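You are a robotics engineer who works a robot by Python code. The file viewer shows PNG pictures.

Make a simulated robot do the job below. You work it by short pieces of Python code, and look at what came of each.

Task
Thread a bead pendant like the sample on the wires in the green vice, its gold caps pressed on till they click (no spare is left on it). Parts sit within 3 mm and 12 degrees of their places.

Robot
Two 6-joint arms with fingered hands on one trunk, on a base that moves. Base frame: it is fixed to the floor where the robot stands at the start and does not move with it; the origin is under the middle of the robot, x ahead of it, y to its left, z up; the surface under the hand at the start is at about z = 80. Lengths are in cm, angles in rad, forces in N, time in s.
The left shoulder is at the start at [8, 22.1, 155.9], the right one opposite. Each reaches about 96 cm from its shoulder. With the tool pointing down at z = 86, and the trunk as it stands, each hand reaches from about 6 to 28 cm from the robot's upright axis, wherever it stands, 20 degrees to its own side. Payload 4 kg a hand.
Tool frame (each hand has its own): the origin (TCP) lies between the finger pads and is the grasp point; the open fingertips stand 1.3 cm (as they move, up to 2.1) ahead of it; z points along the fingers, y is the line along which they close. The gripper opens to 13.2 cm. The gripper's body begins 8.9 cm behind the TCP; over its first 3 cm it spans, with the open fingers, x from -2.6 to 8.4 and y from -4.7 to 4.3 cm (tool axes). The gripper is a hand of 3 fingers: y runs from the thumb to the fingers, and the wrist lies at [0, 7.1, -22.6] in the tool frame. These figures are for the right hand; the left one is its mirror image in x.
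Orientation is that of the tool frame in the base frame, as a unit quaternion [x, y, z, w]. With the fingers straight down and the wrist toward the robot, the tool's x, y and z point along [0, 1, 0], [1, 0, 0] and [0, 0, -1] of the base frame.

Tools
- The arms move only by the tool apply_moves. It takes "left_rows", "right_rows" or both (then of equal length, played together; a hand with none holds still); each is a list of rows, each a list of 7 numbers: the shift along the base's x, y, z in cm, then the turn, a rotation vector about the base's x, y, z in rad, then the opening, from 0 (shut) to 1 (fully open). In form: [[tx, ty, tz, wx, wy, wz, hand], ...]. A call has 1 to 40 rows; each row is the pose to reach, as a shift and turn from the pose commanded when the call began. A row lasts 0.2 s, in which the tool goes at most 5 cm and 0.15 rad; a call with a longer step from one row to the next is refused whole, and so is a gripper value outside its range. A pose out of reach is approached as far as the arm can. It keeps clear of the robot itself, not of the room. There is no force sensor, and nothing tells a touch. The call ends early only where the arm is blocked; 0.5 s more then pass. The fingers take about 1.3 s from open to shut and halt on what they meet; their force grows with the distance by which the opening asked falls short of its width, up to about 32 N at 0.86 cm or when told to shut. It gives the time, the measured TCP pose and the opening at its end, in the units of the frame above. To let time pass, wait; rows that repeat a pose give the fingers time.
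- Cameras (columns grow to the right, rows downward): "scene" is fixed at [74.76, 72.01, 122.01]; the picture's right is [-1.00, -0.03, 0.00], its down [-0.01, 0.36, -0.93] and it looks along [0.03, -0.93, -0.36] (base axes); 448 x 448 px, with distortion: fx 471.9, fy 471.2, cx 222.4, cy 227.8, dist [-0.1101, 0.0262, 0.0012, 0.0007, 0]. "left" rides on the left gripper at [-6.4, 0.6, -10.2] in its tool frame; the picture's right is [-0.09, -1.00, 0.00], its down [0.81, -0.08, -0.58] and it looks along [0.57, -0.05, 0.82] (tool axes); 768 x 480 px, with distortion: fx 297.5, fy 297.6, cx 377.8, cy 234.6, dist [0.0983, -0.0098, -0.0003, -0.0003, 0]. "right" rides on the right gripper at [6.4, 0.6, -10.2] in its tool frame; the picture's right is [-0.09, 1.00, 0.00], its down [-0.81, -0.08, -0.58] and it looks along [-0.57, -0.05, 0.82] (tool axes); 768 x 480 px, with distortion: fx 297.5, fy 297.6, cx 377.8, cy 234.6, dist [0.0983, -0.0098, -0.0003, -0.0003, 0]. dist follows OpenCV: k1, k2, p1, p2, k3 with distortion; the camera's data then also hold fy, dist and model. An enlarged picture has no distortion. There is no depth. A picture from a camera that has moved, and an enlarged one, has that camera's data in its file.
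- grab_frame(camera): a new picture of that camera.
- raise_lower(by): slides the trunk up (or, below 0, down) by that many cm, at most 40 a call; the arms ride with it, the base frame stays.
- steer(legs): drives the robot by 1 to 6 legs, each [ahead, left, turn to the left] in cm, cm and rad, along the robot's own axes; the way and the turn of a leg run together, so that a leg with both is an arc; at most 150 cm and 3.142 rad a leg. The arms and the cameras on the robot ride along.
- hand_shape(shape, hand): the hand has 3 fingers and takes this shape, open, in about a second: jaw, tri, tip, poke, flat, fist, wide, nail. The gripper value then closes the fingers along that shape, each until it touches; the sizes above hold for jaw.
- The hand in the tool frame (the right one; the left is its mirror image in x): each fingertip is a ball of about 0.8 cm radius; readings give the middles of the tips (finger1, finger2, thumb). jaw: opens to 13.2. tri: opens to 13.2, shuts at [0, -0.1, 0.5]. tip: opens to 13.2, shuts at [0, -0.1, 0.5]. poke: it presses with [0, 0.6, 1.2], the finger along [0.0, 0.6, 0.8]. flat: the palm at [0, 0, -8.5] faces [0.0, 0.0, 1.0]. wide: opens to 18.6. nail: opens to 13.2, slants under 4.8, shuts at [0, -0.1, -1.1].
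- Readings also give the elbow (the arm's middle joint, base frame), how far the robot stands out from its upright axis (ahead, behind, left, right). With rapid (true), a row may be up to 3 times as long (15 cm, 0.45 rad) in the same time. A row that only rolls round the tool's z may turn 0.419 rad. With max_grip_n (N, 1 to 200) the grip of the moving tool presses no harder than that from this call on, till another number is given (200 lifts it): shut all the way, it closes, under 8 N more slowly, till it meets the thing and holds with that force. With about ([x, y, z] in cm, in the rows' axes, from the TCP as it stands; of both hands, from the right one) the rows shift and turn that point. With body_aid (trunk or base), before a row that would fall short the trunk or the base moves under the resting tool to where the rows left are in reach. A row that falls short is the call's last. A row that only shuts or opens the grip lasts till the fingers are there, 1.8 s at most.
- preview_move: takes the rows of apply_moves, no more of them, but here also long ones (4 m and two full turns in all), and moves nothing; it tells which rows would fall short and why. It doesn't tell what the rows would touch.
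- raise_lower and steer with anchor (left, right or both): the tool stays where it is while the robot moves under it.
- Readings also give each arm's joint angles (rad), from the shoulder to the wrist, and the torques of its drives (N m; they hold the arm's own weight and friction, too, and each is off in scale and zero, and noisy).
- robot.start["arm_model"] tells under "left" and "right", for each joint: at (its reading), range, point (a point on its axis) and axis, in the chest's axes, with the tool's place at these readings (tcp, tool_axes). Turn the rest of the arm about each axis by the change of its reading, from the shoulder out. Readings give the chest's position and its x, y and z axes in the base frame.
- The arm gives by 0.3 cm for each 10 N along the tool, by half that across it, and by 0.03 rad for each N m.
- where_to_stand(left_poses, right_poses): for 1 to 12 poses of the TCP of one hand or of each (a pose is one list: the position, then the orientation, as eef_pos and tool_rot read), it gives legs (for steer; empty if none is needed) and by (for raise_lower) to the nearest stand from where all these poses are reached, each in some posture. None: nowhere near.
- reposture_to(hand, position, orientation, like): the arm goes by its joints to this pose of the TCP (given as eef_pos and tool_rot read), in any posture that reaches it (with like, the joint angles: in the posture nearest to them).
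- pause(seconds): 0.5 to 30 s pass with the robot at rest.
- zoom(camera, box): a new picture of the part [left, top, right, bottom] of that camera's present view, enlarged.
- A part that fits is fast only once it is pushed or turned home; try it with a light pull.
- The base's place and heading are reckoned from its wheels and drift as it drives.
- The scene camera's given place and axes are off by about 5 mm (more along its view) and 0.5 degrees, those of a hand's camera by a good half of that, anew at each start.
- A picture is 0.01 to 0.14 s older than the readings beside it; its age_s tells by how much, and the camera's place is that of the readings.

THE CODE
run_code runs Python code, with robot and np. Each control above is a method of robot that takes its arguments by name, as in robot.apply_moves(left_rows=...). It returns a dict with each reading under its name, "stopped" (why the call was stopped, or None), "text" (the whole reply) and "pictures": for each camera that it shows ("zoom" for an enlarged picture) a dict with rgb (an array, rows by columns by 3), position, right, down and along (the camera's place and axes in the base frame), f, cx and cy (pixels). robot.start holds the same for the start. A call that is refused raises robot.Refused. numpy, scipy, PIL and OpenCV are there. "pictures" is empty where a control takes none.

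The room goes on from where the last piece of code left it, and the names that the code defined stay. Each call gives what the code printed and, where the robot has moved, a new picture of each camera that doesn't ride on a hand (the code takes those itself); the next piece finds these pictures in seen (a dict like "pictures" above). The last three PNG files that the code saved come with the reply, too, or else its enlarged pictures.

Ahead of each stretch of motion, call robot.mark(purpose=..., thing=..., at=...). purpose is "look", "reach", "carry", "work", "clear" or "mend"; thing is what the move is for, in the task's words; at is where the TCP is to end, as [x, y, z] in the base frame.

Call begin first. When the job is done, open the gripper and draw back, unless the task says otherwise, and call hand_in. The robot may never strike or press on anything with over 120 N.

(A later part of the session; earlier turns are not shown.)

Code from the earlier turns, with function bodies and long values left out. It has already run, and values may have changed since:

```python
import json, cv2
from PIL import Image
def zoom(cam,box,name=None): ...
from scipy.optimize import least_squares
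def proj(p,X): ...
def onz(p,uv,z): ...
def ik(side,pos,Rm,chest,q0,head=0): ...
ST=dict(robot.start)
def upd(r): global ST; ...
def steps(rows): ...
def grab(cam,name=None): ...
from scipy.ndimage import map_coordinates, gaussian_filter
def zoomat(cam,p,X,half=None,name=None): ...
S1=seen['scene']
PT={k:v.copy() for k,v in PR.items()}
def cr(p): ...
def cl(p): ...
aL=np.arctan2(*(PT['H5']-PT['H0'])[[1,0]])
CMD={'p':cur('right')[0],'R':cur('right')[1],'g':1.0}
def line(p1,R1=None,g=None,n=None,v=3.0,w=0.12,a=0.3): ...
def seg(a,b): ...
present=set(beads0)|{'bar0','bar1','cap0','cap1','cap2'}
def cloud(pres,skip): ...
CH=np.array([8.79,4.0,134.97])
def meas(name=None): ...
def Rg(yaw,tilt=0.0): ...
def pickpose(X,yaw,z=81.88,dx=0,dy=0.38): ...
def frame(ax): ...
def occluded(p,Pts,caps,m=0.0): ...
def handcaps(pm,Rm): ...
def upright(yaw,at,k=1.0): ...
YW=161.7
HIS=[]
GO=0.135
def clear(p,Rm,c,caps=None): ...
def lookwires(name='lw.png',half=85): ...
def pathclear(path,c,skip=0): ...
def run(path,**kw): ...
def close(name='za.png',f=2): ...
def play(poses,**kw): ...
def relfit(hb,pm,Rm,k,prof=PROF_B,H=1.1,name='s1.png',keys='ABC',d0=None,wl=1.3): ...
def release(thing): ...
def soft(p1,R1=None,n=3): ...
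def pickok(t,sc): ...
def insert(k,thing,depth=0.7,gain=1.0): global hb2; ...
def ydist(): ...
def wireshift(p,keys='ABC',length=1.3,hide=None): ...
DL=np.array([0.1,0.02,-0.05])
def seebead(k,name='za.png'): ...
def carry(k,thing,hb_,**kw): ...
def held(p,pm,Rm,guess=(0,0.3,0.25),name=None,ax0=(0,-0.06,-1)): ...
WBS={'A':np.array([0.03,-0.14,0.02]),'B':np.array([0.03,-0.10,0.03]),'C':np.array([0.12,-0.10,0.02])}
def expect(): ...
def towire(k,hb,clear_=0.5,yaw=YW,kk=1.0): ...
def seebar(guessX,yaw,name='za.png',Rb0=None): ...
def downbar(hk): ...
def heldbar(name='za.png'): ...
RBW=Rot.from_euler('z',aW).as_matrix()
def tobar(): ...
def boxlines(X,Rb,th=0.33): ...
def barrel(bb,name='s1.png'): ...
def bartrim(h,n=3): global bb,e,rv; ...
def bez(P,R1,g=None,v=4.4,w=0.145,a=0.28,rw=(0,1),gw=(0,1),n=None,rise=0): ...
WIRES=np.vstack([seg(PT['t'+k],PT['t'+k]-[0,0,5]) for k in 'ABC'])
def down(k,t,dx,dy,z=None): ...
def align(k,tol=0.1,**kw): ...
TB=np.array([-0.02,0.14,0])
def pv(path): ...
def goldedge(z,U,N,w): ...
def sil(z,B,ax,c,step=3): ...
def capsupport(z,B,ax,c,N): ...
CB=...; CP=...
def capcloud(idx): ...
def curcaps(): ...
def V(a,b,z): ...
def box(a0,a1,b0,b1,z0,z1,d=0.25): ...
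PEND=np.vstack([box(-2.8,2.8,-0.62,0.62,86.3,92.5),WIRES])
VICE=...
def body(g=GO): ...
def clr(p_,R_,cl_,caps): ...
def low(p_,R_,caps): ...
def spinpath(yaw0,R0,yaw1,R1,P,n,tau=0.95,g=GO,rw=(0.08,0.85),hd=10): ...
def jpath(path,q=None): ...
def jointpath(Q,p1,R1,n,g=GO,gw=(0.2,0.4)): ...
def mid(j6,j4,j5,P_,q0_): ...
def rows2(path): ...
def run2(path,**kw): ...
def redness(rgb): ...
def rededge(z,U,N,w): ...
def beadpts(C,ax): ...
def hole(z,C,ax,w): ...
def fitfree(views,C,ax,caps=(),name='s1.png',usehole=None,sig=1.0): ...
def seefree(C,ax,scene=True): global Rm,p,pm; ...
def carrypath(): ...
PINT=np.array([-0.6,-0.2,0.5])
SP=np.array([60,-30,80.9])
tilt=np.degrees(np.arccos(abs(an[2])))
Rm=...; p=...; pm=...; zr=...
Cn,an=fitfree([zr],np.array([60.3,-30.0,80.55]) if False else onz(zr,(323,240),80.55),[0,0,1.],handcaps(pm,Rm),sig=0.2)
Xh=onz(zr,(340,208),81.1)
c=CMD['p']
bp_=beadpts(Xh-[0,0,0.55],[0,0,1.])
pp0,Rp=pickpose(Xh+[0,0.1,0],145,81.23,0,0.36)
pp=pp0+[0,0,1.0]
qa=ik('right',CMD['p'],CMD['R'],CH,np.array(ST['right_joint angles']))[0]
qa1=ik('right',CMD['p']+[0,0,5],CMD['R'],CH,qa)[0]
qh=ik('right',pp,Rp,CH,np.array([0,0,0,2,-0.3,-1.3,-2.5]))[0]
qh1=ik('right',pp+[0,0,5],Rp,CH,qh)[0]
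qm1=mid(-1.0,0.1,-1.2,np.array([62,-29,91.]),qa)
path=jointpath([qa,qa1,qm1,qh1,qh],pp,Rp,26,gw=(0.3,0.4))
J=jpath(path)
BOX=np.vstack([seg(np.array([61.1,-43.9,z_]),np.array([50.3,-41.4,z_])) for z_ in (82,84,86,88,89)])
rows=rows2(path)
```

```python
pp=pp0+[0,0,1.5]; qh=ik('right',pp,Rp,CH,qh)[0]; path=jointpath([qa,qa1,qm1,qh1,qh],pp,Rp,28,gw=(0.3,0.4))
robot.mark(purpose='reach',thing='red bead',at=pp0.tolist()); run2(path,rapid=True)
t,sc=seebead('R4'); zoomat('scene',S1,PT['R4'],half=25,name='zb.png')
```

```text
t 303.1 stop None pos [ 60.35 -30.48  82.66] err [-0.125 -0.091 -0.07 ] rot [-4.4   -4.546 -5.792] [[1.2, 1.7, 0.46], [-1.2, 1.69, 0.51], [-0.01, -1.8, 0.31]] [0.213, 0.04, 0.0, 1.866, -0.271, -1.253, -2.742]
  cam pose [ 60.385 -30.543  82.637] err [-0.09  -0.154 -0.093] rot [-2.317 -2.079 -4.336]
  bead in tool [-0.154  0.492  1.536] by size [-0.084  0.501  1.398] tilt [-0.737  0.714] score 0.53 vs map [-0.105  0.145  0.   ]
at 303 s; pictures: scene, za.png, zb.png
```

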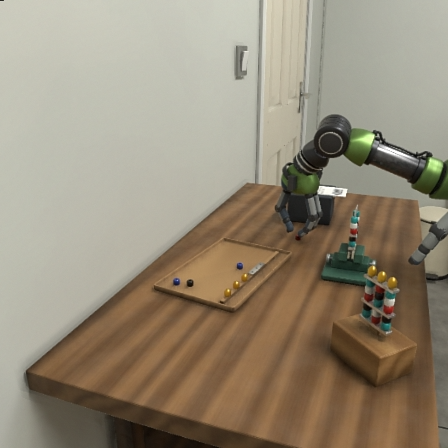

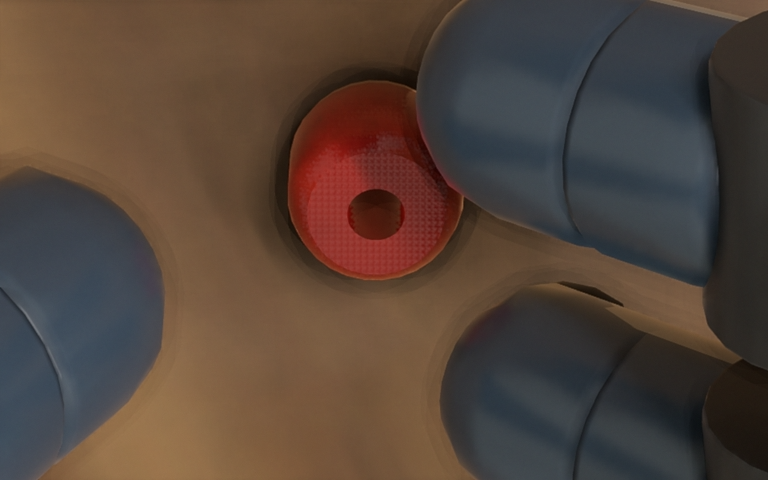

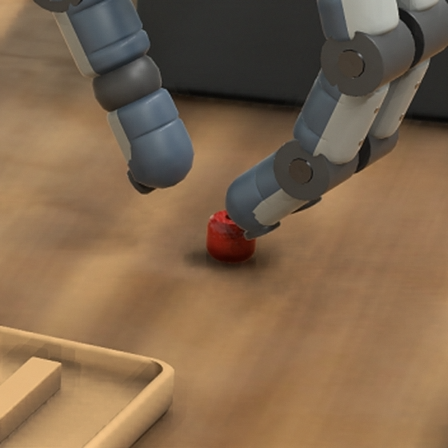

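```python
PT['R4']=PT['R4']+[-0.1,0.14,0]; t,sc=down('R4',t,0,0.36,z=81.2); print(t,sc,pickok(t,sc))
```

```text
t 304.5 stop None pos [ 60.41 -30.37  81.52] err [-0.022 -0.157  0.32 ] rot [-6.172 -5.468 -4.015] gap 1.87 [[1.2, 1.7, 0.46], [-1.2, 1.69, 0.51], [-0.01, -1.8, 0.31]]
  cam pose [ 60.291 -30.515  81.454] err [-0.141 -0.301  0.254] rot [-4.099 -3.32  -5.136]
  bead in tool [-0.133  0.312  0.352] by size [0.041 0.324 0.055] tilt [0.899 0.923] score 0.69 vs map [ 0.035 -0.085  0.   ]
[-0.046  0.318  0.204] 0.6940941214561462 True
at 305 s; pictures: scene, za.png
```

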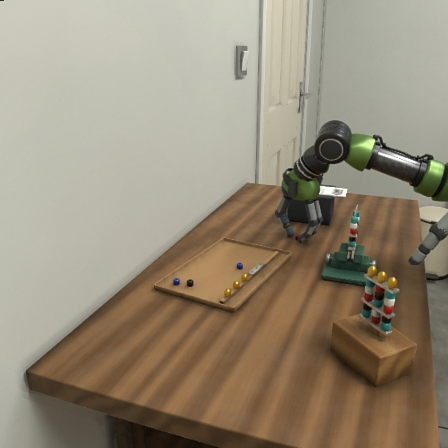

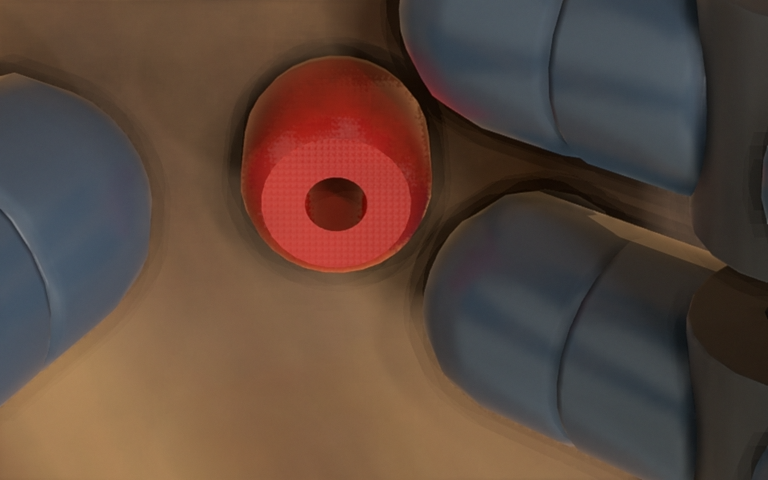

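```python
hb=close('s0.png'); print('  ydist',round(ydist(),2)); assert hb['ax'][2]<-0.96 and hb['top'][2]<0.37
robot.mark(purpose='carry',thing='red bead',at=(PT['tB']+[0,0,1.8]).tolist()); c=CMD['p'].copy()
play([(c+[0,0,h],CMD['R'],0) for h in (0.1,0.2,0.3,0.42,0.6,0.9)]); p,pm,Rm=meas(); hb=held(p,pm,Rm,(0,0.35,0.25),name='s0.png'); print('  ydist',round(ydist(),2))
if 1.7<ydist()<2.15 and hb['ax'][2]<-0.97 and hb['top'][2]<0.3:
    path,p1=towire('B',hb); cl_=[clr(a,b,PEND,body(0.07)) for a,b,_ in path]; print(np.round(cl_,1),min(clr(a,b,BOX,body(0.07)) for a,b,_ in path))
    if min(cl_)>0.7: print(carry('B','red bead',hb))
```

```text
t 305.4 stop None pos [ 60.4  -30.43  81.38] err [-0.032 -0.217  0.18 ] rot [-8.8   -9.092 -5.792] gap 0.57 [[1.19, 1.02, 0.49], [-1.22, 1.11, 0.42], [-0.02, -1.24, 0.39]]
  cam pose [ 60.557 -30.376  81.368] err [ 0.126 -0.163  0.168] rot [-7.499 -8.264 -4.261]
  held top [0.105 0.176 0.028] axis [-0.047 -0.126 -0.991] bottom [0.157 0.315 1.118] world tilt deg [ 7.055 -1.554]
  ydist 2.3
t 307.4 stop None pos [ 60.26 -30.29  82.08] err [-0.172 -0.077 -0.02 ] rot [-2.624 -3.621 -4.015] gap 0.37 [[1.25, 0.93, 0.5], [-1.18, 0.92, 0.55], [0.04, -1.08, 0.35]]
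  cam pose [ 60.459 -30.311  82.163] err [ 0.027 -0.098  0.063] rot [-3.542 -4.837 -5.582]
  held top [0.096 0.17  0.067] axis [-0.021 -0.195 -0.981] bottom [0.119 0.384 1.145] world tilt deg [ 9.731 -5.379]
  ydist 2.0
[11.5 11.1  9.6  8.   5.8  3.9  2.9  2.2  1.6  1.1  0.7  0.7] 6.2662490282412096
at 307 s; pictures: scene, s0.png
```

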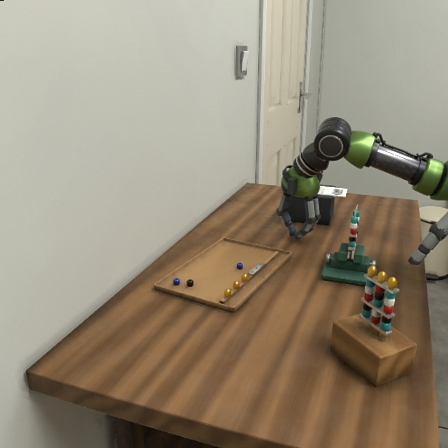

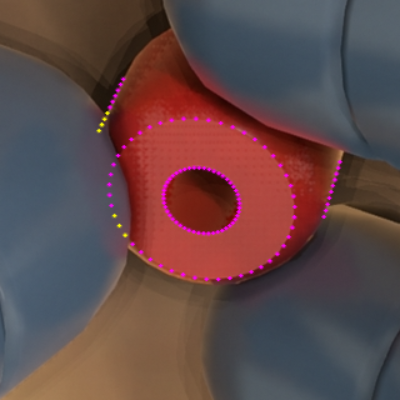

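```python
upd(robot.pause(seconds=2)); p,pm,Rm=meas(); hb=held(p,pm,Rm,hb['top'],name='s0.png',ax0=tuple(hb['ax'])); print(ydist(),ST['right_fingertips']); zoomat('scene',S1,pm+Rm@hb['top'],half=25,name='zb.png')
```

```text
cam pose [ 60.468 -30.29   82.153] err [ 0.036 -0.077  0.053] rot [-3.468 -4.758 -5.541]
  held top [0.101 0.17  0.057] axis [-0.018 -0.196 -0.98 ] bottom [0.121 0.386 1.136] world tilt deg [ 9.705 -5.549]
2.005 [[1.25, 0.93, 0.5], [-1.18, 0.92, 0.55], [0.04, -1.08, 0.35]]
at 309 s; pictures: scene, s0.png, zb.png
```

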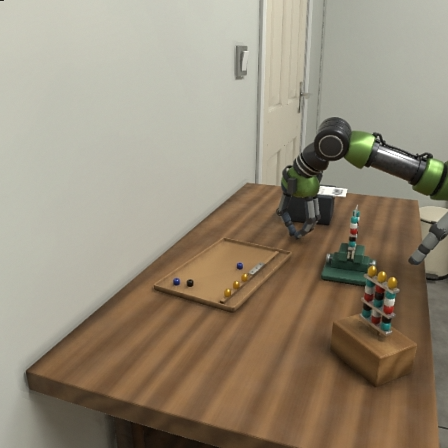

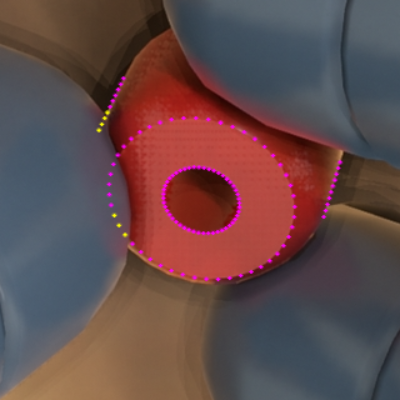

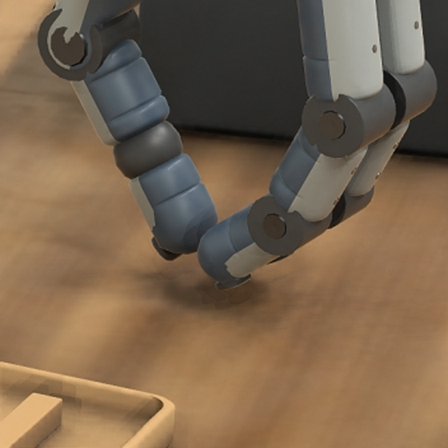

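```python
R1=upright(YW,hb['ax'],0.7); p1=PT['tB']+[0,0,0.55]-R1@hb['bot']-WBS['B']; c=CMD['p']; d_=c-p1; d_[2]=0; d_/=np.linalg.norm(d_)
path=bez([c+[0,0,4],c+[0,0,10],p1+d_*8+[0,0,5],p1+[0,0,3.4],p1+[0,0,1.6],p1],R1,rw=(0.05,0.9),v=3.2); print(np.round([clr(a,b,PEND,body(0.05)) for a,b,_ in path],1),[round(clear(p1-[0,0,h],R1,WIRES,curcaps()),2) for h in (0.4,0.8,1.05,1.25)])
robot.mark(purpose='carry',thing='red bead',at=p1.tolist()); run(path); print(ydist())
p,pm_,Rm_=meas(); hb=held(p,pm_,Rm_,hb['top'],ax0=tuple(hb['ax'])); e,d=relfit(hb,pm_,Rm_,'B'); bias=PT['tB']+e-(CMD['p']+CMD['R']@hb['bot']); HIS.append(('B',CMD['p'].copy(),CMD['R'],e.copy(),bias)); print(bias,WBS['B'],DL)
```

```text
[11.3 11.5 10.9  9.6  8.3  6.8  5.3  4.   3.3  2.8  2.2  1.7  1.2  0.8  0.7  0.6] [np.float64(0.27), np.float64(0.1), np.float64(0.07), np.float64(0.07)]
t 312.8 stop None pos [ 52.   -12.87  95.46] err [ 0.025 -0.023 -0.122] rot [-1.968  0.227 -2.646] gap 0.37 [[1.25, 0.93, 0.5], [-1.18, 0.92, 0.55], [0.04, -1.08, 0.35]]
2.005
  cam pose [ 52.032 -12.864  95.516] err [ 0.058 -0.018 -0.066] rot [-0.53   1.195 -3.396]
  held top [0.052 0.168 0.137] axis [-0.009 -0.205 -0.979] bottom [0.062 0.394 1.213] world tilt deg [ 3.729 -1.403]
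  delta [ 0.114 -0.102 -0.018] bottom-tip [0.132 0.046 0.339] n [18, 20] wire shift [10.5  3. ]
[ 0.17  -0.12  -0.084] [ 0.06 -0.11  0.05] [ 0.1   0.02 -0.05]
at 313 s; pictures: scene, s1.png
```

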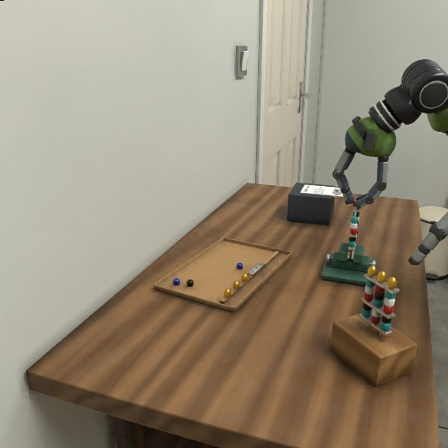

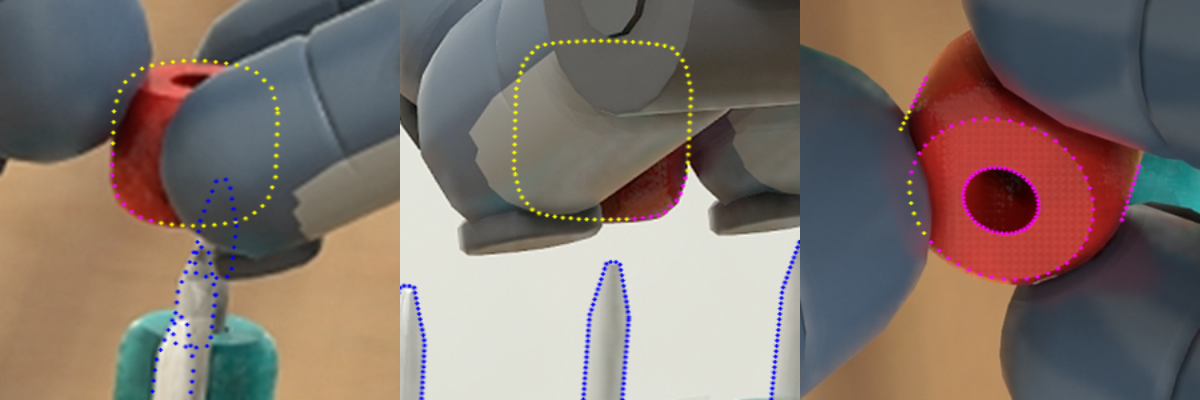

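```python
ok=align('B',tol=0.09); print(ok,e)
if ok and insert('B','red bead',0.6): release('red bead')
```

```text
t 313.4 stop None pos [ 51.8  -12.99  95.45] err [-0.098 -0.092  0.077] rot [-1.968  0.227 -2.646] gap 0.37 [[1.25, 0.93, 0.5], [-1.18, 0.92, 0.55], [0.04, -1.08, 0.35]]
  cam pose [ 51.841 -13.107  95.304] err [-0.057 -0.209 -0.069] rot [-1.265  0.707 -2.261]
  held top [0.059 0.169 0.123] axis [-0.013 -0.209 -0.978] bottom [0.073 0.399 1.199] world tilt deg [ 3.977 -1.25 ]
  delta [0.189 0.057 0.011] bottom-tip [ 0.005 -0.047  0.17 ] n [18, 18] wire shift [10.5  4. ]
  bias [ 0.131 -0.153 -0.057]
  asked [-0.077 -0.051] got [-0.126 -0.093]
True [ 0.005 -0.047  0.17 ]
t 314.7 stop None pos [ 51.85 -12.99  94.68] err [-0.078 -0.117  0.077] rot [ 0.474 -2.914 -3.602] gap 0.33 [[1.25, 0.93, 0.5], [-1.18, 0.92, 0.55], [0.04, -1.08, 0.35]]
  cam pose [ 51.928 -13.171  94.641] err [ 0.    -0.298  0.037] rot [ 0.743 -0.59  -3.113]
  held top [0.054 0.171 0.128] axis [ 0.002 -0.209 -0.978] bottom [0.052 0.401 1.204] world tilt deg [ 3.609 -2.157]
  moved in grip 0.003 ok True
t 315.7 stop None pos [ 51.84 -13.    94.65] err [-0.088 -0.127  0.047] rot [-0.694 -1.298 -3.707] gap 1.84 [[1.28, 1.73, 0.55], [-1.23, 1.68, 0.52], [-0.01, -1.73, 0.33]]
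at 316 s; pictures: scene, s1.png, lw.png
```

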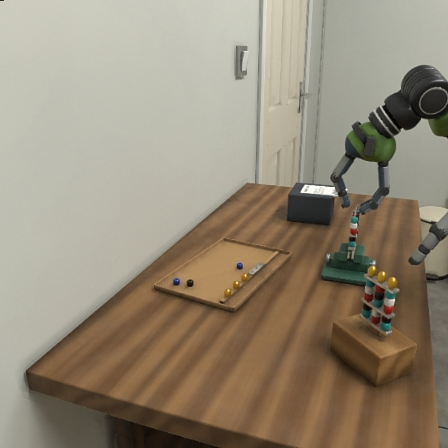

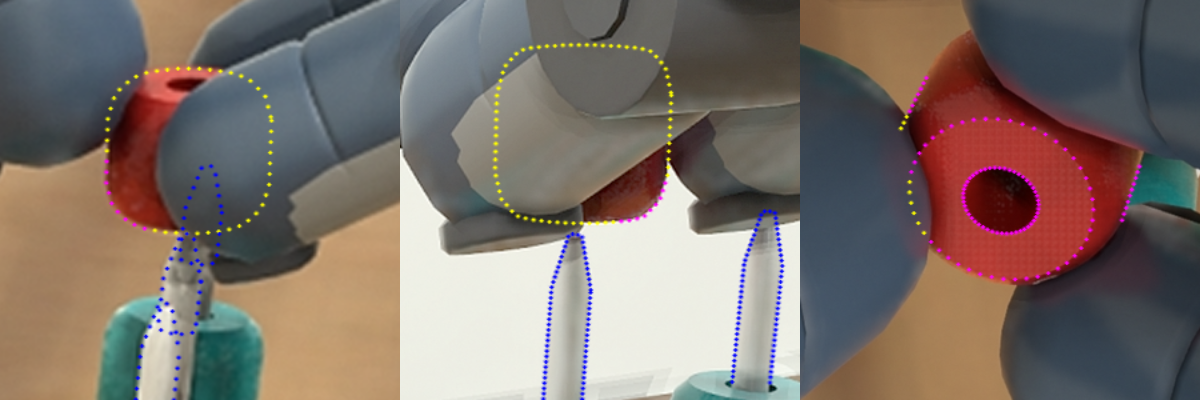

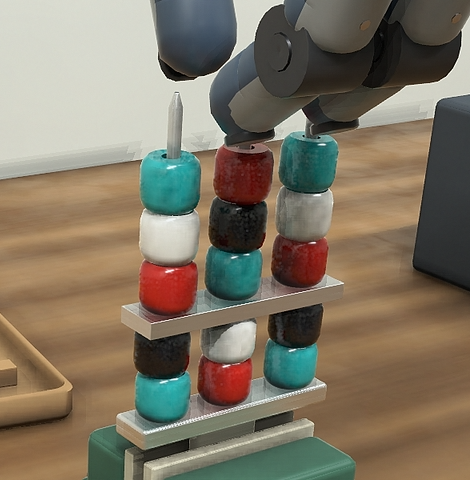

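```python
zoom('scene',[345,260,420,335],'zb.png')
Rm=Rg(152.7,0.03); pp=np.r_[(PT['H4']+TB)[:2],81.42]-Rm@[0,0.05,0.46]+[0,0,1.05]; c=CMD['p']+[0,0,1.0]
path=bez([c+[0,0,2.5],c+[2,0,4],pp+[0,0,13],pp+[0,0,7],pp+[0,0,3.5],pp],Rm,g=0.13,rw=(0.1,0.88),gw=(0.3,0.3001),v=4.0,rise=1.0)
path=[(a,b,GO) for a,b,_ in path]
print(np.round(pathclear(path,WIRES)[:6],2),np.round(pathclear(path,cloud(present,None))[-4:],2))
robot.mark(purpose='reach',thing='spacer bar',at=(pp-[0,0,1.05]).tolist()); run(path)
bb,pm,Rm=seebar(PT['H4'],aL)
```

```text
[0.79 0.98 1.86 3.57 5.28 7.87] [1.53 0.85 0.58 0.54]
t 318.6 stop None pos [ 70.6  -11.35  83.02] err [ 0.036 -0.032  0.092] rot [-5.066 -2.549 -4.855] gap 1.84 [[1.28, 1.73, 0.55], [-1.23, 1.68, 0.52], [-0.01, -1.73, 0.33]]
  cam pose [ 70.591 -11.476  82.997] err [ 0.027 -0.158  0.069] rot [-5.125 -2.634 -5.045]
  bar top in tool [0.102 0.04  1.358] long axis [-1.     0.004  0.002] normal [-0.002 -0.006 -1.   ] world [ 70.475 -11.536  81.641] yaw 62.63669860447417 n [ 0.03 -0.01  1.  ]
at 319 s; pictures: scene, zb.png, za.png
```

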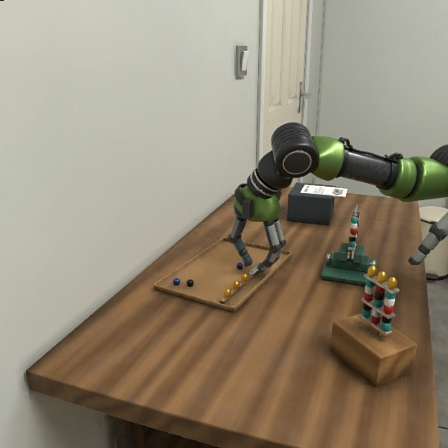

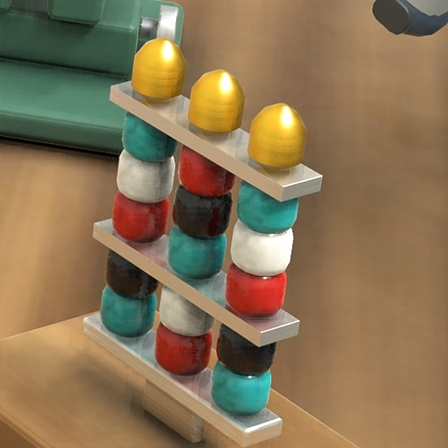

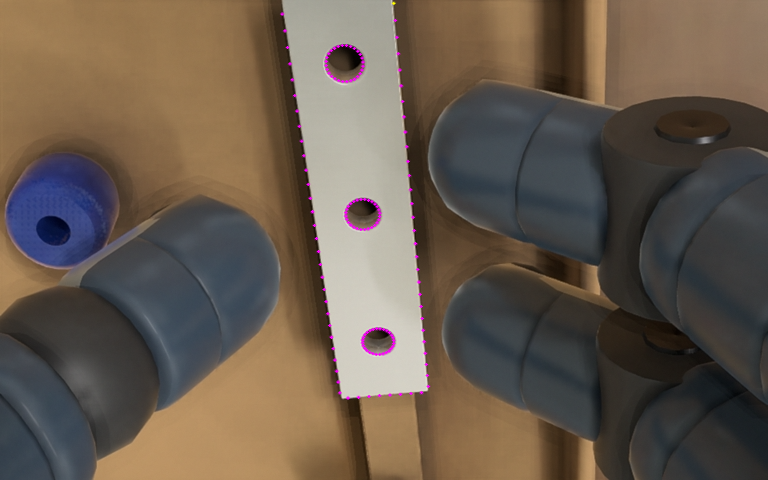

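```python
t=bb['top']; tg=CMD['p']+CMD['R']@(t-[0,0.05,0.29]); print(tg,clear(tg,CMD['R'],cloud(present-{'bar1'},None)))
bb,pm,Rm=downbar('H4'); zoomat('scene',S1,PT['H4'],half=25,name='zb.png')
```

```text
[ 70.497 -11.399  81.861] 0.019767135716573625
t 319.6 stop None pos [ 70.58 -11.52  81.77] err [ 0.083 -0.121 -0.091] rot [-6.813 -3.578 -7.586] gap 1.84 [[1.28, 1.73, 0.55], [-1.23, 1.68, 0.52], [-0.01, -1.73, 0.33]]
  cam pose [ 70.538 -11.492  81.786] err [ 0.041 -0.094 -0.075] rot [-5.503 -2.962 -5.724]
  bar top in tool [-0.052  0.091  0.287] long axis [-1.     0.005  0.001] normal [-0.001  0.005 -1.   ] world [ 70.475 -11.402  81.501] yaw 62.63747567325451 n [ 0.02  -0.005  1.   ]
at 320 s; pictures: scene, za.png, zb.png
```

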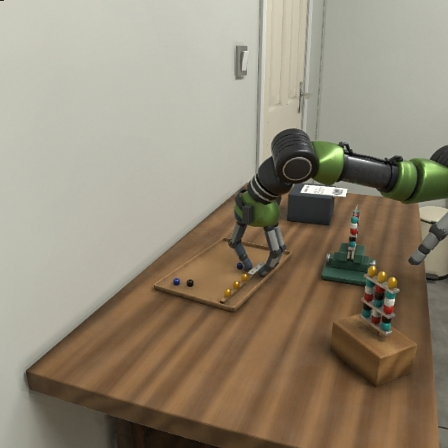

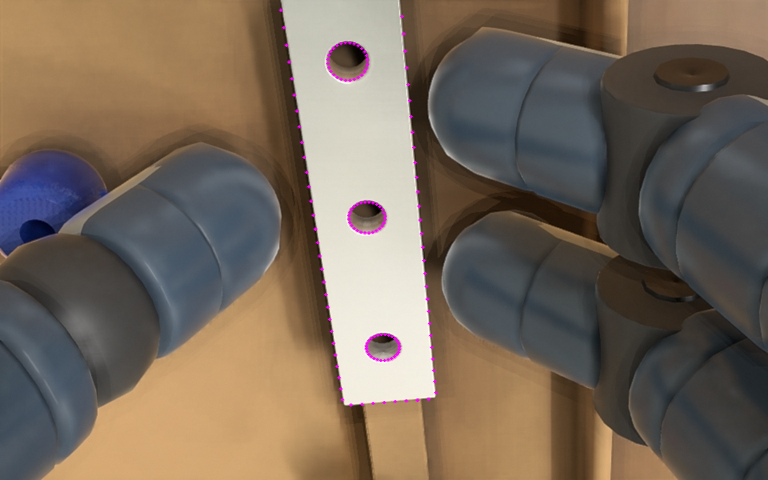

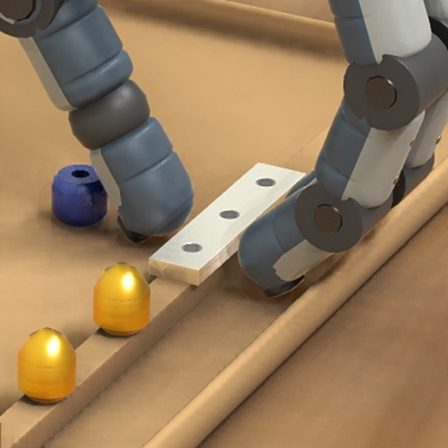

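```python
play([(CMD['p'],CMD['R'],0.0)],max_grip_n=3); bb,pm,Rm=heldbar('s0.png'); print(ydist())
if abs(bb['R'][2,2])>0.97:
    c=CMD['p'].copy(); robot.mark(purpose='carry',thing='spacer bar',at=(PT['tB']+[0,0,1.2]).tolist())
    play([(c+[0,0,h],CMD['R'],0) for h in (0.08,0.16,0.26,0.45,0.8)]); bb,pm,Rm=heldbar(); print(ydist()); zoomat('scene',S1,PT['H4'],half=25,name='zb.png')
```

```text
t 320.6 stop None pos [ 70.57 -11.48  81.76] err [ 0.073 -0.081 -0.101] rot [-6.774 -3.59  -4.839] gap 0.99 [[1.18, 1.36, 0.46], [-1.24, 1.3, 0.48], [-0.02, -1.33, 0.38]]
  cam pose [ 70.523 -11.455  81.786] err [ 0.026 -0.057 -0.075] rot [-5.964 -3.697 -5.15 ]
  bar top in tool [-0.031 -0.05   0.285] long axis [-1.     0.002  0.001] normal [-0.001  0.006 -1.   ] world [ 70.575 -11.449  81.5  ] yaw 62.53452416637956 n [ 0.018 -0.005  1.   ]
2.66
t 322.1 stop None pos [ 70.34 -11.62  82.6 ] err [-0.157 -0.221 -0.061] rot [-5.106 -2.538 -7.601] gap 0.79 [[1.23, 1.15, 0.51], [-1.21, 1.21, 0.54], [-0.02, -1.33, 0.38]]
  cam pose [ 70.435 -11.602  82.66 ] err [-0.061 -0.203 -0.001] rot [-6.645 -3.035 -5.062]
  bar top in tool [-0.056 -0.046  0.352] long axis [-1.     0.002 -0.003] normal [ 0.003  0.049 -0.999] world [ 70.493 -11.571  82.307] yaw 62.525284381515135 n [-0.022  0.013  1.   ]
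2.51
at 322 s; pictures: scene, s0.png, za.png, zb.png
```

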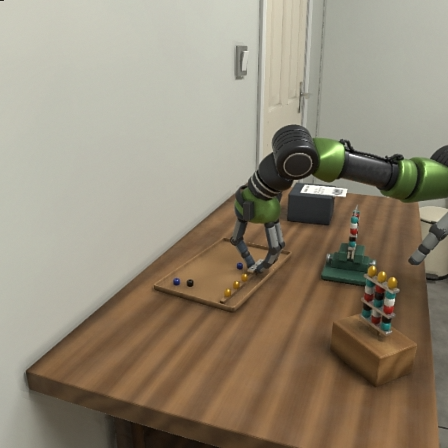

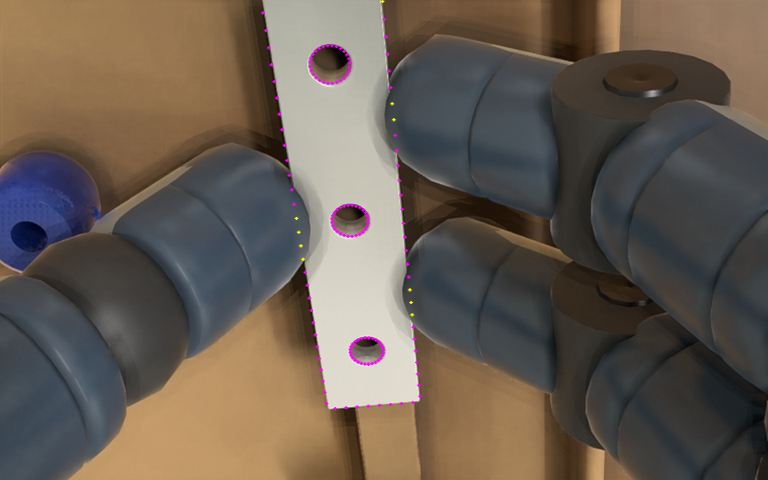

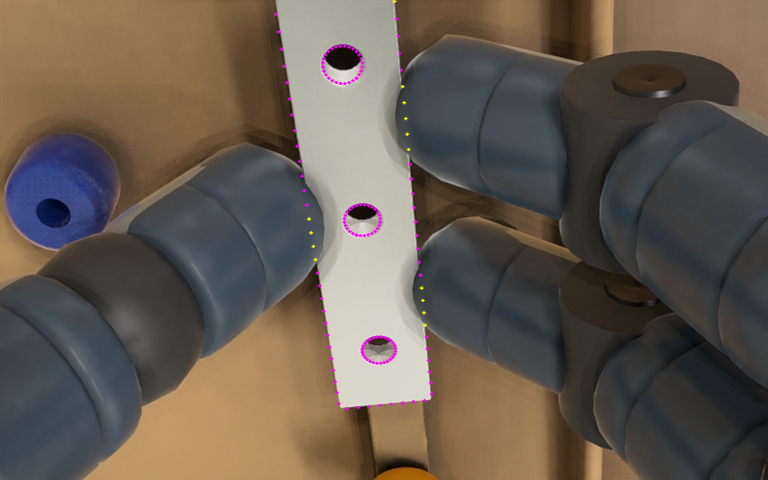

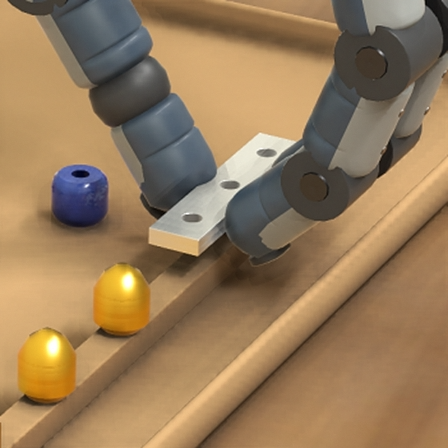

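```python
present.discard('bar1'); tobar(); print(ydist()); bb,pm,Rm=heldbar(); e,rv=barrel(bb)
```

```text
13 [4.21  2.839 2.248 1.681 1.017 0.816 0.785]
t 325.0 stop None pos [ 51.65 -12.9   95.08] err [-0.003  0.02  -0.007] rot [-5.438 -0.351 -4.693] gap 0.78 [[1.23, 1.15, 0.51], [-1.21, 1.21, 0.54], [0.03, -1.19, 0.4]]
2.37
  cam pose [ 51.531 -13.005  95.206] err [-0.122 -0.085  0.119] rot [-5.203 -0.828 -4.27 ]
  bar top in tool [-0.06  -0.043  0.357] long axis [-1.    -0.001 -0.001] normal [ 0.001  0.034 -0.999] world [ 51.575 -12.959  94.847] yaw 71.337518646852 n [0.015 0.002 1.   ]
  fit [ 0.117 -0.031 -0.007  0.     0.004] res [ 0.1 -0.  -0.1  0.1  0.1  0.2 -0.1  0.2] 
  bottom-tip [-0.     0.016  0.557] rot deg (long,cross,z) [ 0.756  0.587 -0.41 ]
  bias [ 0.096 -0.097  0.062]
at 325 s; pictures: scene, za.png, s1.png
```

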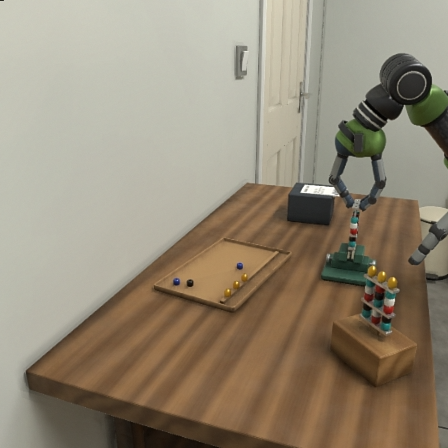

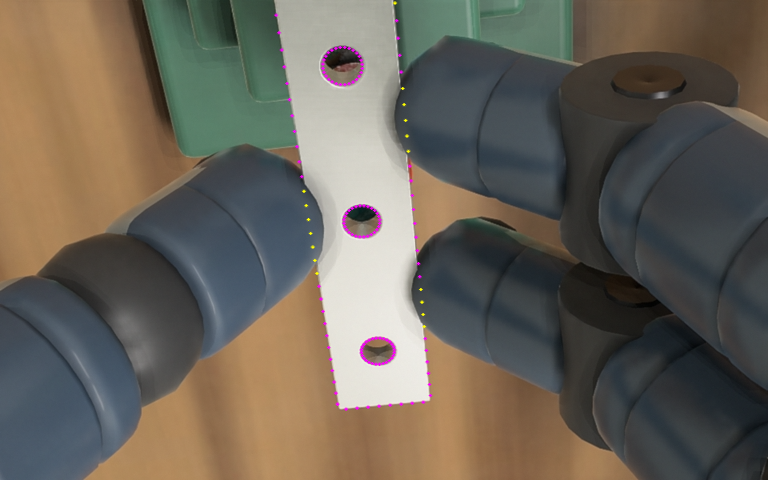

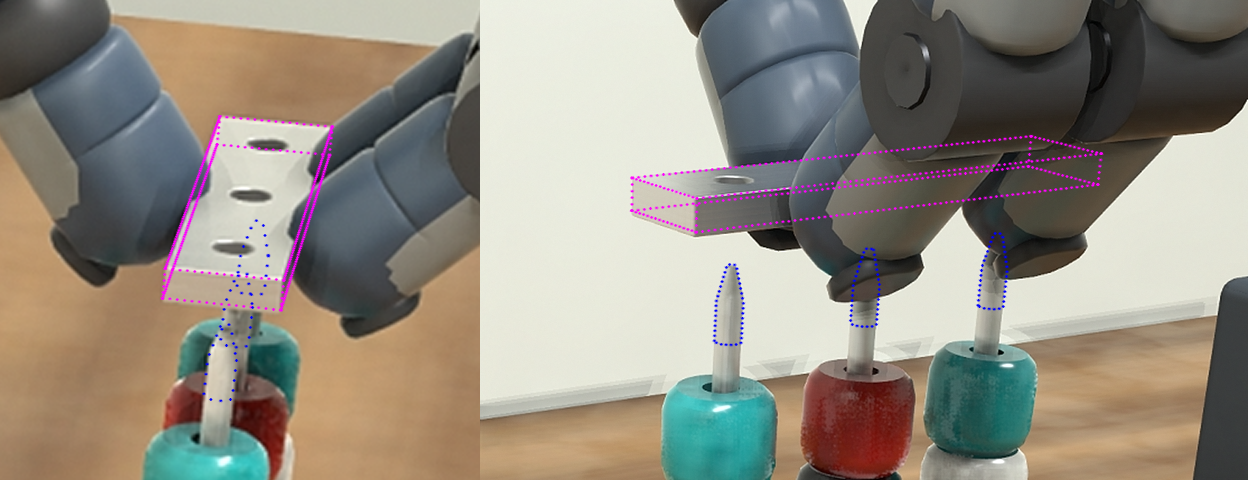

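```python
bartrim(0.16)
if np.linalg.norm(e[:2])<0.09 and abs(rv[2])<0.025:
    top0=bb['top'].copy(); play(line(CMD['p']-expect()-[0,0,0.62],n=4)); bb,pm,Rm=heldbar(); print('moved in grip',bb['top']-top0); e,rv=barrel(bb)
```

```text
t 325.9 stop None pos [ 51.73 -13.08  94.67] err [ 0.059 -0.151 -0.02 ] rot [-5.438 -0.351 -4.693] gap 0.78 [[1.23, 1.15, 0.51], [-1.21, 1.21, 0.54], [0.03, -1.19, 0.4]]
  cam pose [ 51.734 -12.96   94.725] err [ 0.062 -0.031  0.036] rot [-5.714 -2.032 -4.265]
  bar top in tool [-0.043 -0.042  0.325] long axis [-1.    -0.     0.004] normal [-0.004  0.018 -1.   ] world [ 51.773 -12.93   94.399] yaw 71.38530343627627 n [0.03  0.002 1.   ]
  fit [-0.065 -0.149  0.044 -0.001 -0.013] res [ 0.   0.7 -0.2 -1.   0.5 -2.7  0.9 -2.6] 
  bottom-tip [ 0.012 -0.069  0.16 ] rot deg (long,cross,z) [ 1.574 -0.083 -0.39 ]
  bias [ 0.098 -0.162  0.029]
t 327.2 stop None pos [ 51.66 -12.98  93.93] err [-0.018 -0.094  0.02 ] rot [-5.438 -0.351 -4.693] gap 0.78 [[1.23, 1.15, 0.51], [-1.21, 1.21, 0.54], [0.03, -1.19, 0.4]]
  cam pose [ 51.703 -13.071  93.973] err [ 0.025 -0.185  0.063] rot [-4.71  -2.572 -4.897]
  bar top in tool [-0.093 -0.05   0.391] long axis [-1.     0.004 -0.017] normal [ 0.017  0.049 -0.999] world [ 51.762 -12.995  93.579] yaw 71.53002836505976 n [-0.007 -0.009  1.   ]
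moved in grip [-0.05  -0.008  0.066]
  fit [-0.069  0.101  0.179  0.001  0.01 ] res [ 0.1  0.4 -0.2 -0.1 -0.  -0.5 -0.  -0.3] 
  bottom-tip [ 0.008  0.112 -0.525] rot deg (long,cross,z) [-0.202 -0.03  -0.157]
  bias [ 0.057 -0.066  0.192]
at 327 s; pictures: scene, za.png, s1.png
```

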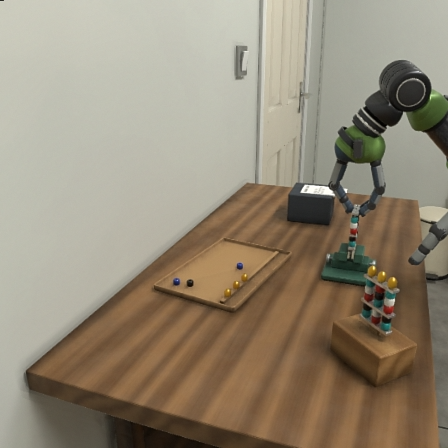

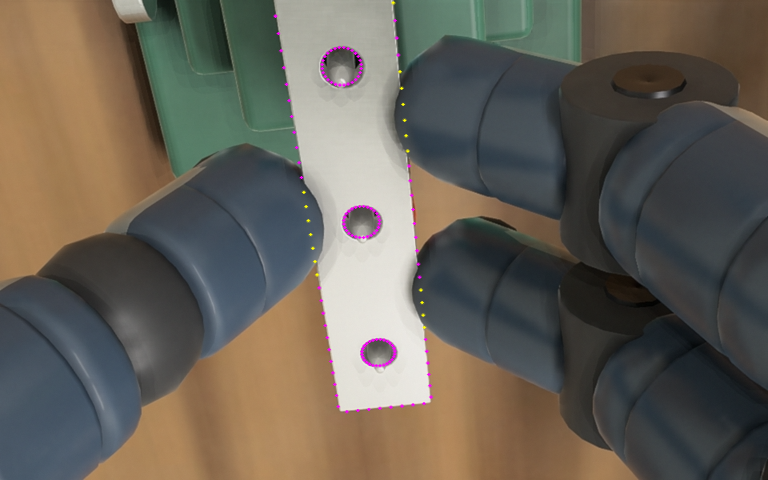

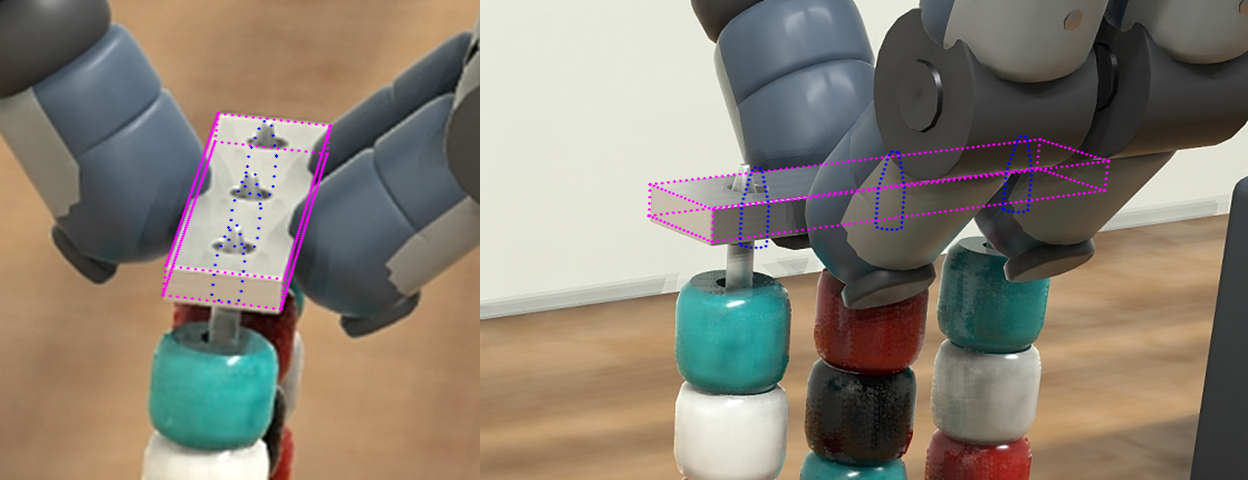

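```python
play(soft(CMD['p']-[0,0,0.42],n=2)); robot.mark(purpose='clear',thing='spacer bar',at=CMD['p'].tolist()); play([(CMD['p'],CMD['R'],0.15)]); lookwires(); zoomat('scene',S1,PT['tB']-[0,0,1],half=25,name='zb.png')
p,pm,Rm=meas(); zoomat('right',p,PT['tB']-[0,0,1],half=110,name='za.png')
```

```text
t 328.0 stop None pos [ 51.59 -13.22  93.58] err [-0.088 -0.334  0.09 ] rot [-5.438 -0.351 -4.693] gap 0.78 [[1.23, 1.15, 0.51], [-1.21, 1.21, 0.54], [0.03, -1.19, 0.4]]
t 329.4 stop None pos [ 51.57 -13.23  93.57] err [-0.108 -0.344  0.08 ] rot [-5.438 -0.351 -4.693] gap 1.75 [[1.2, 1.74, 0.62], [-1.22, 1.82, 0.57], [0.03, -1.93, 0.38]]
  cam pose [ 51.556 -12.961  93.515] err [-0.122 -0.075  0.025] rot [-4.804 -4.049 -4.591]
at 329 s; pictures: scene, lw.png, zb.png, za.png
```

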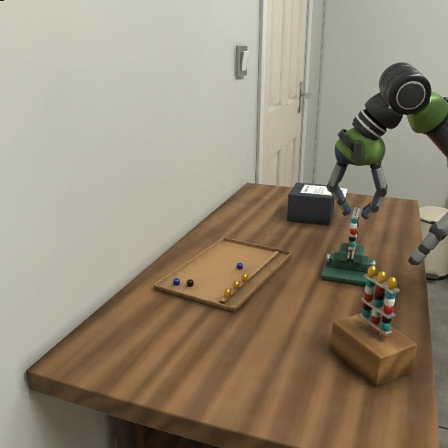

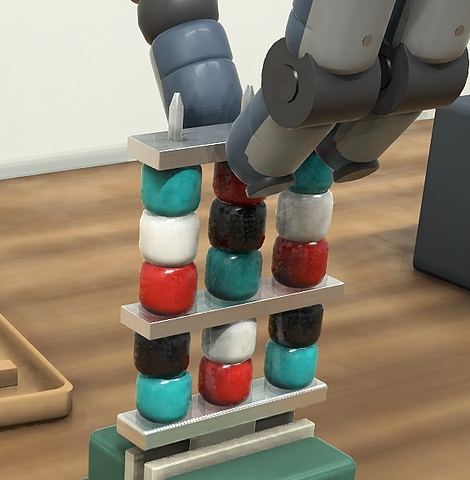

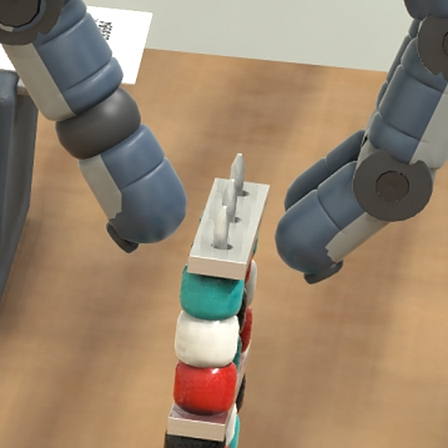

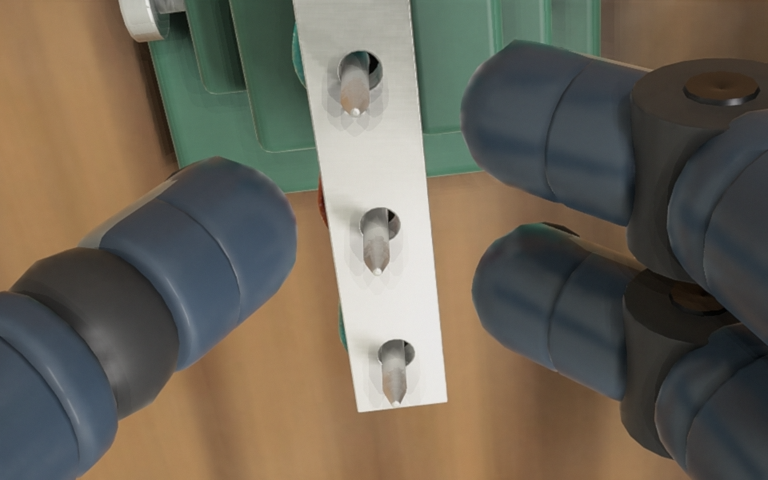

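```python
def fitcap(z,B,ax,caps,name='s0.png',sig=0.25,asig=0.08,ws=(25,14,8,5)):
    B=np.array(B,float); ax=np.array(ax,float); B0_=B.copy(); a0=ax.copy()
    for w in ws:
        U,N,X=sil(z,B,ax,CP); s,g=goldedge(z,U,N,w); T=U+s[:,None]*N
        o=T+5*N; col=np.stack([map_coordinates(z['rgb'][...,c].astype(float),[o[:,1],o[:,0]],order=1,mode='nearest') for c in range(3)],1)
        wt=np.clip((g-0.05)/0.1,0,1)*(col[:,2]<col[:,0]*0.98)*((T[:,0]>3)&(T[:,0]<764)&(T[:,1]>3)&(T[:,1]<476))*~occluded(z,X,caps,-0.06); a,b,_=frame(ax); Mc=B+0.6*ax
        def f(x):
            A=ax+x[3]*a+x[4]*b; A/=np.linalg.norm(A); Bn=Mc+x[:3]-0.6*A
            return np.r_[wt*(capsupport(z,Bn,A,CP,N)-(T*N).sum(1))/2,(Bn-B0_)/sig,(A-a0)/asig]
        x=least_squares(f,np.zeros(5),loss='soft_l1').x; ax=ax+x[3]*a+x[4]*b; ax/=np.linalg.norm(ax); B=Mc+x[:3]-0.6*ax
    U=sil(z,B,ax,CP)[0]; im=z['rgb'].copy()
    for q in U: cv2.circle(im,(int(q[0]*8),int(q[1]*8)),7,(0,0,255),-1,cv2.LINE_AA,3)
    for q in T[wt>0.3][::2]: cv2.circle(im,(int(q[0]*8),int(q[1]*8)),8,(255,0,255),-1,cv2.LINE_AA,3)
    c=U.mean(0).astype(int); im=cv2.copyMakeBorder(im,180,180,180,180,cv2.BORDER_CONSTANT)[c[1]:c[1]+360,c[0]:c[0]+360]
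    if name: Image.fromarray(cv2.resize(im,None,fx=1.3,fy=1.3)).save(name)
    return B,ax,im
def seecap(i):
    global p,pm,Rm
    p,pm,Rm=meas(); z=cr(zoomat('right',p,CB[i]+[0,0,0.6],half=64,name='za.png')); B,ax,im=fitcap(z,CB[i],[0,0,1.],handcaps(pm,Rm),asig=0.01)
    M=B+0.6*ax; d_=M-z['position']; Mz=z['position']+d_*(CB[i][2]+0.6-z['position'][2])/d_[2]; t1=Rm.T@(M-pm); t2=Rm.T@(Mz-pm)
    print('  cap mid in tool: size',t1,'height',t2,'vs map',Mz-CB[i]-[0,0,0.6]); return (t1+t2)/2
GT=np.array([0,0.06,0.46])
def gocap(i,rise,R_=None,hov=1.1):
    R_=Rg(152.7,0.03) if R_ is None else R_; pg=CB[i]+TB+[0,0,0.6]-R_@GT; pp=pg+[0,0,hov]; c=CMD['p']+[0,0,rise]
    path=bez([c+[0,0,2.0],c+[2,0,3.5],pp+[0,0,13],pp+[0,0,7],pp+[0,0,3.5],pp],R_,g=GO,rw=(0.1,0.88),gw=(0.3,0.4),v=4.0,rise=rise)
    cl_=[clr(a,b,PEND2,body(g_)[:7:3]) for a,b,g_ in path]; c2=[clr(a,b,capcloud([j for j in range(3) if 'cap%d'%j in present]),body(g_)) for a,b,g_ in path]; print(np.round(cl_[:6],2),np.round(c2[-5:],2))
    robot.mark(purpose='reach',thing='gold cap',at=pg.tolist()); run(path); return seecap(i)
PEND2=np.vstack([box(-2.8,2.8,-0.61,0.61,86.3,92.87),WIRES])
t=gocap(0,2.0)
```

```text
[0.55 1.86 2.45 4.33 6.61 9.3 ] [2.27 1.28 0.76 0.58 0.56]
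t 332.5 stop None pos [72.72 -6.65 83.39] err [-0.274 -0.055 -0.021] rot [-3.008 -5.976 -5.942] gap 1.62 [[1.17, 1.66, 0.65], [-1.21, 1.66, 0.62], [0.03, -1.83, 0.39]]
  cam pose [72.798 -6.629 83.447] err [-0.196 -0.034  0.036] rot [-3.255 -5.616 -2.627]
  cap mid in tool: size [ 0.013 -0.135  1.464] height [-0.053 -0.146  1.591] vs map [-0.029  0.068 -0.   ]
at 333 s; pictures: scene, za.png, s0.png
```

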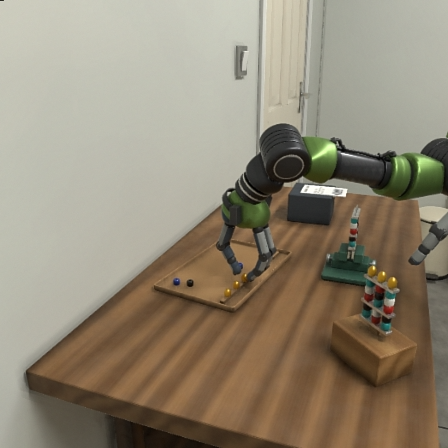

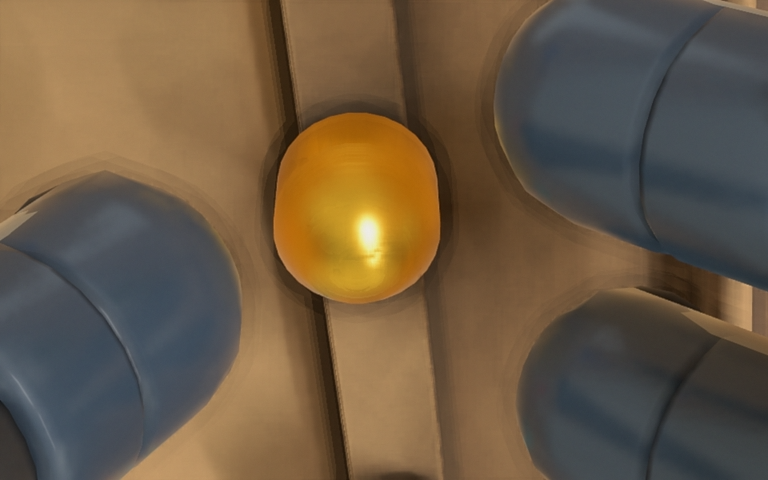

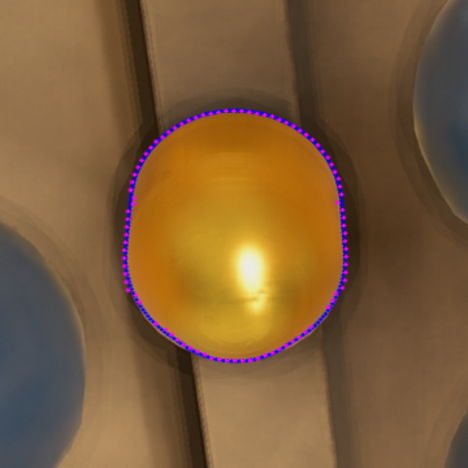

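```python
lf=grab('left'); uvB=proj(lf,PT['tB']-[0,0,0.9]); LBOX=[float(uvB[0]-52),float(uvB[1]-32.5),float(uvB[0]+52),float(uvB[1]+32.5)]
ZL0=cl(zoom('left',LBOX)); dw,UW=wireshift(ZL0,'ABC',0.9); ZL0['cx']+=dw[0]; ZL0['cy']+=dw[1]; print(dw)
im=ZL0['rgb'].copy()
for q in UW[::2]: cv2.circle(im,(int(q[0]*8),int(q[1]*8)),7,(0,0,255),-1,cv2.LINE_AA,3)
for a,b in boxlines(V(0,0,92.87),RBW):
    for q in proj(ZL0,a+(b-a)*np.linspace(0,1,int(np.linalg.norm(b-a)/0.1)+2)[:,None]): cv2.circle(im,(int(q[0]*8),int(q[1]*8)),7,(255,0,255),-1,cv2.LINE_AA,3)
Image.fromarray(im[::-1,::-1]).save('s1.png')
tg=CMD['p']+CMD['R']@(t-GT); print(tg,CB[0]+TB+[0,0,0.6]-CMD['R']@GT); play(soft(tg,n=4)); t=seecap(0); zoomat('scene',S1,CB[0]+[0,0,0.7],half=25,name='zb.png')
```

```text
[9.  0.5]
[73.153 -6.655 82.337] [72.994 -6.595 82.311]
t 333.8 stop None pos [73.07 -6.74 82.42] err [-0.083 -0.085  0.083] rot [-3.008 -5.976 -5.942] gap 1.62 [[1.17, 1.66, 0.65], [-1.21, 1.66, 0.62], [0.03, -1.83, 0.39]]
  cam pose [73.107 -6.74  82.424] err [-0.046 -0.085  0.086] rot [-3.457 -4.989 -5.365]
  cap mid in tool: size [0.08  0.191 0.507] height [0.041 0.187 0.576] vs map [-0.038  0.017 -0.   ]
at 334 s; pictures: scene, za.png, s0.png, zb.png
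```

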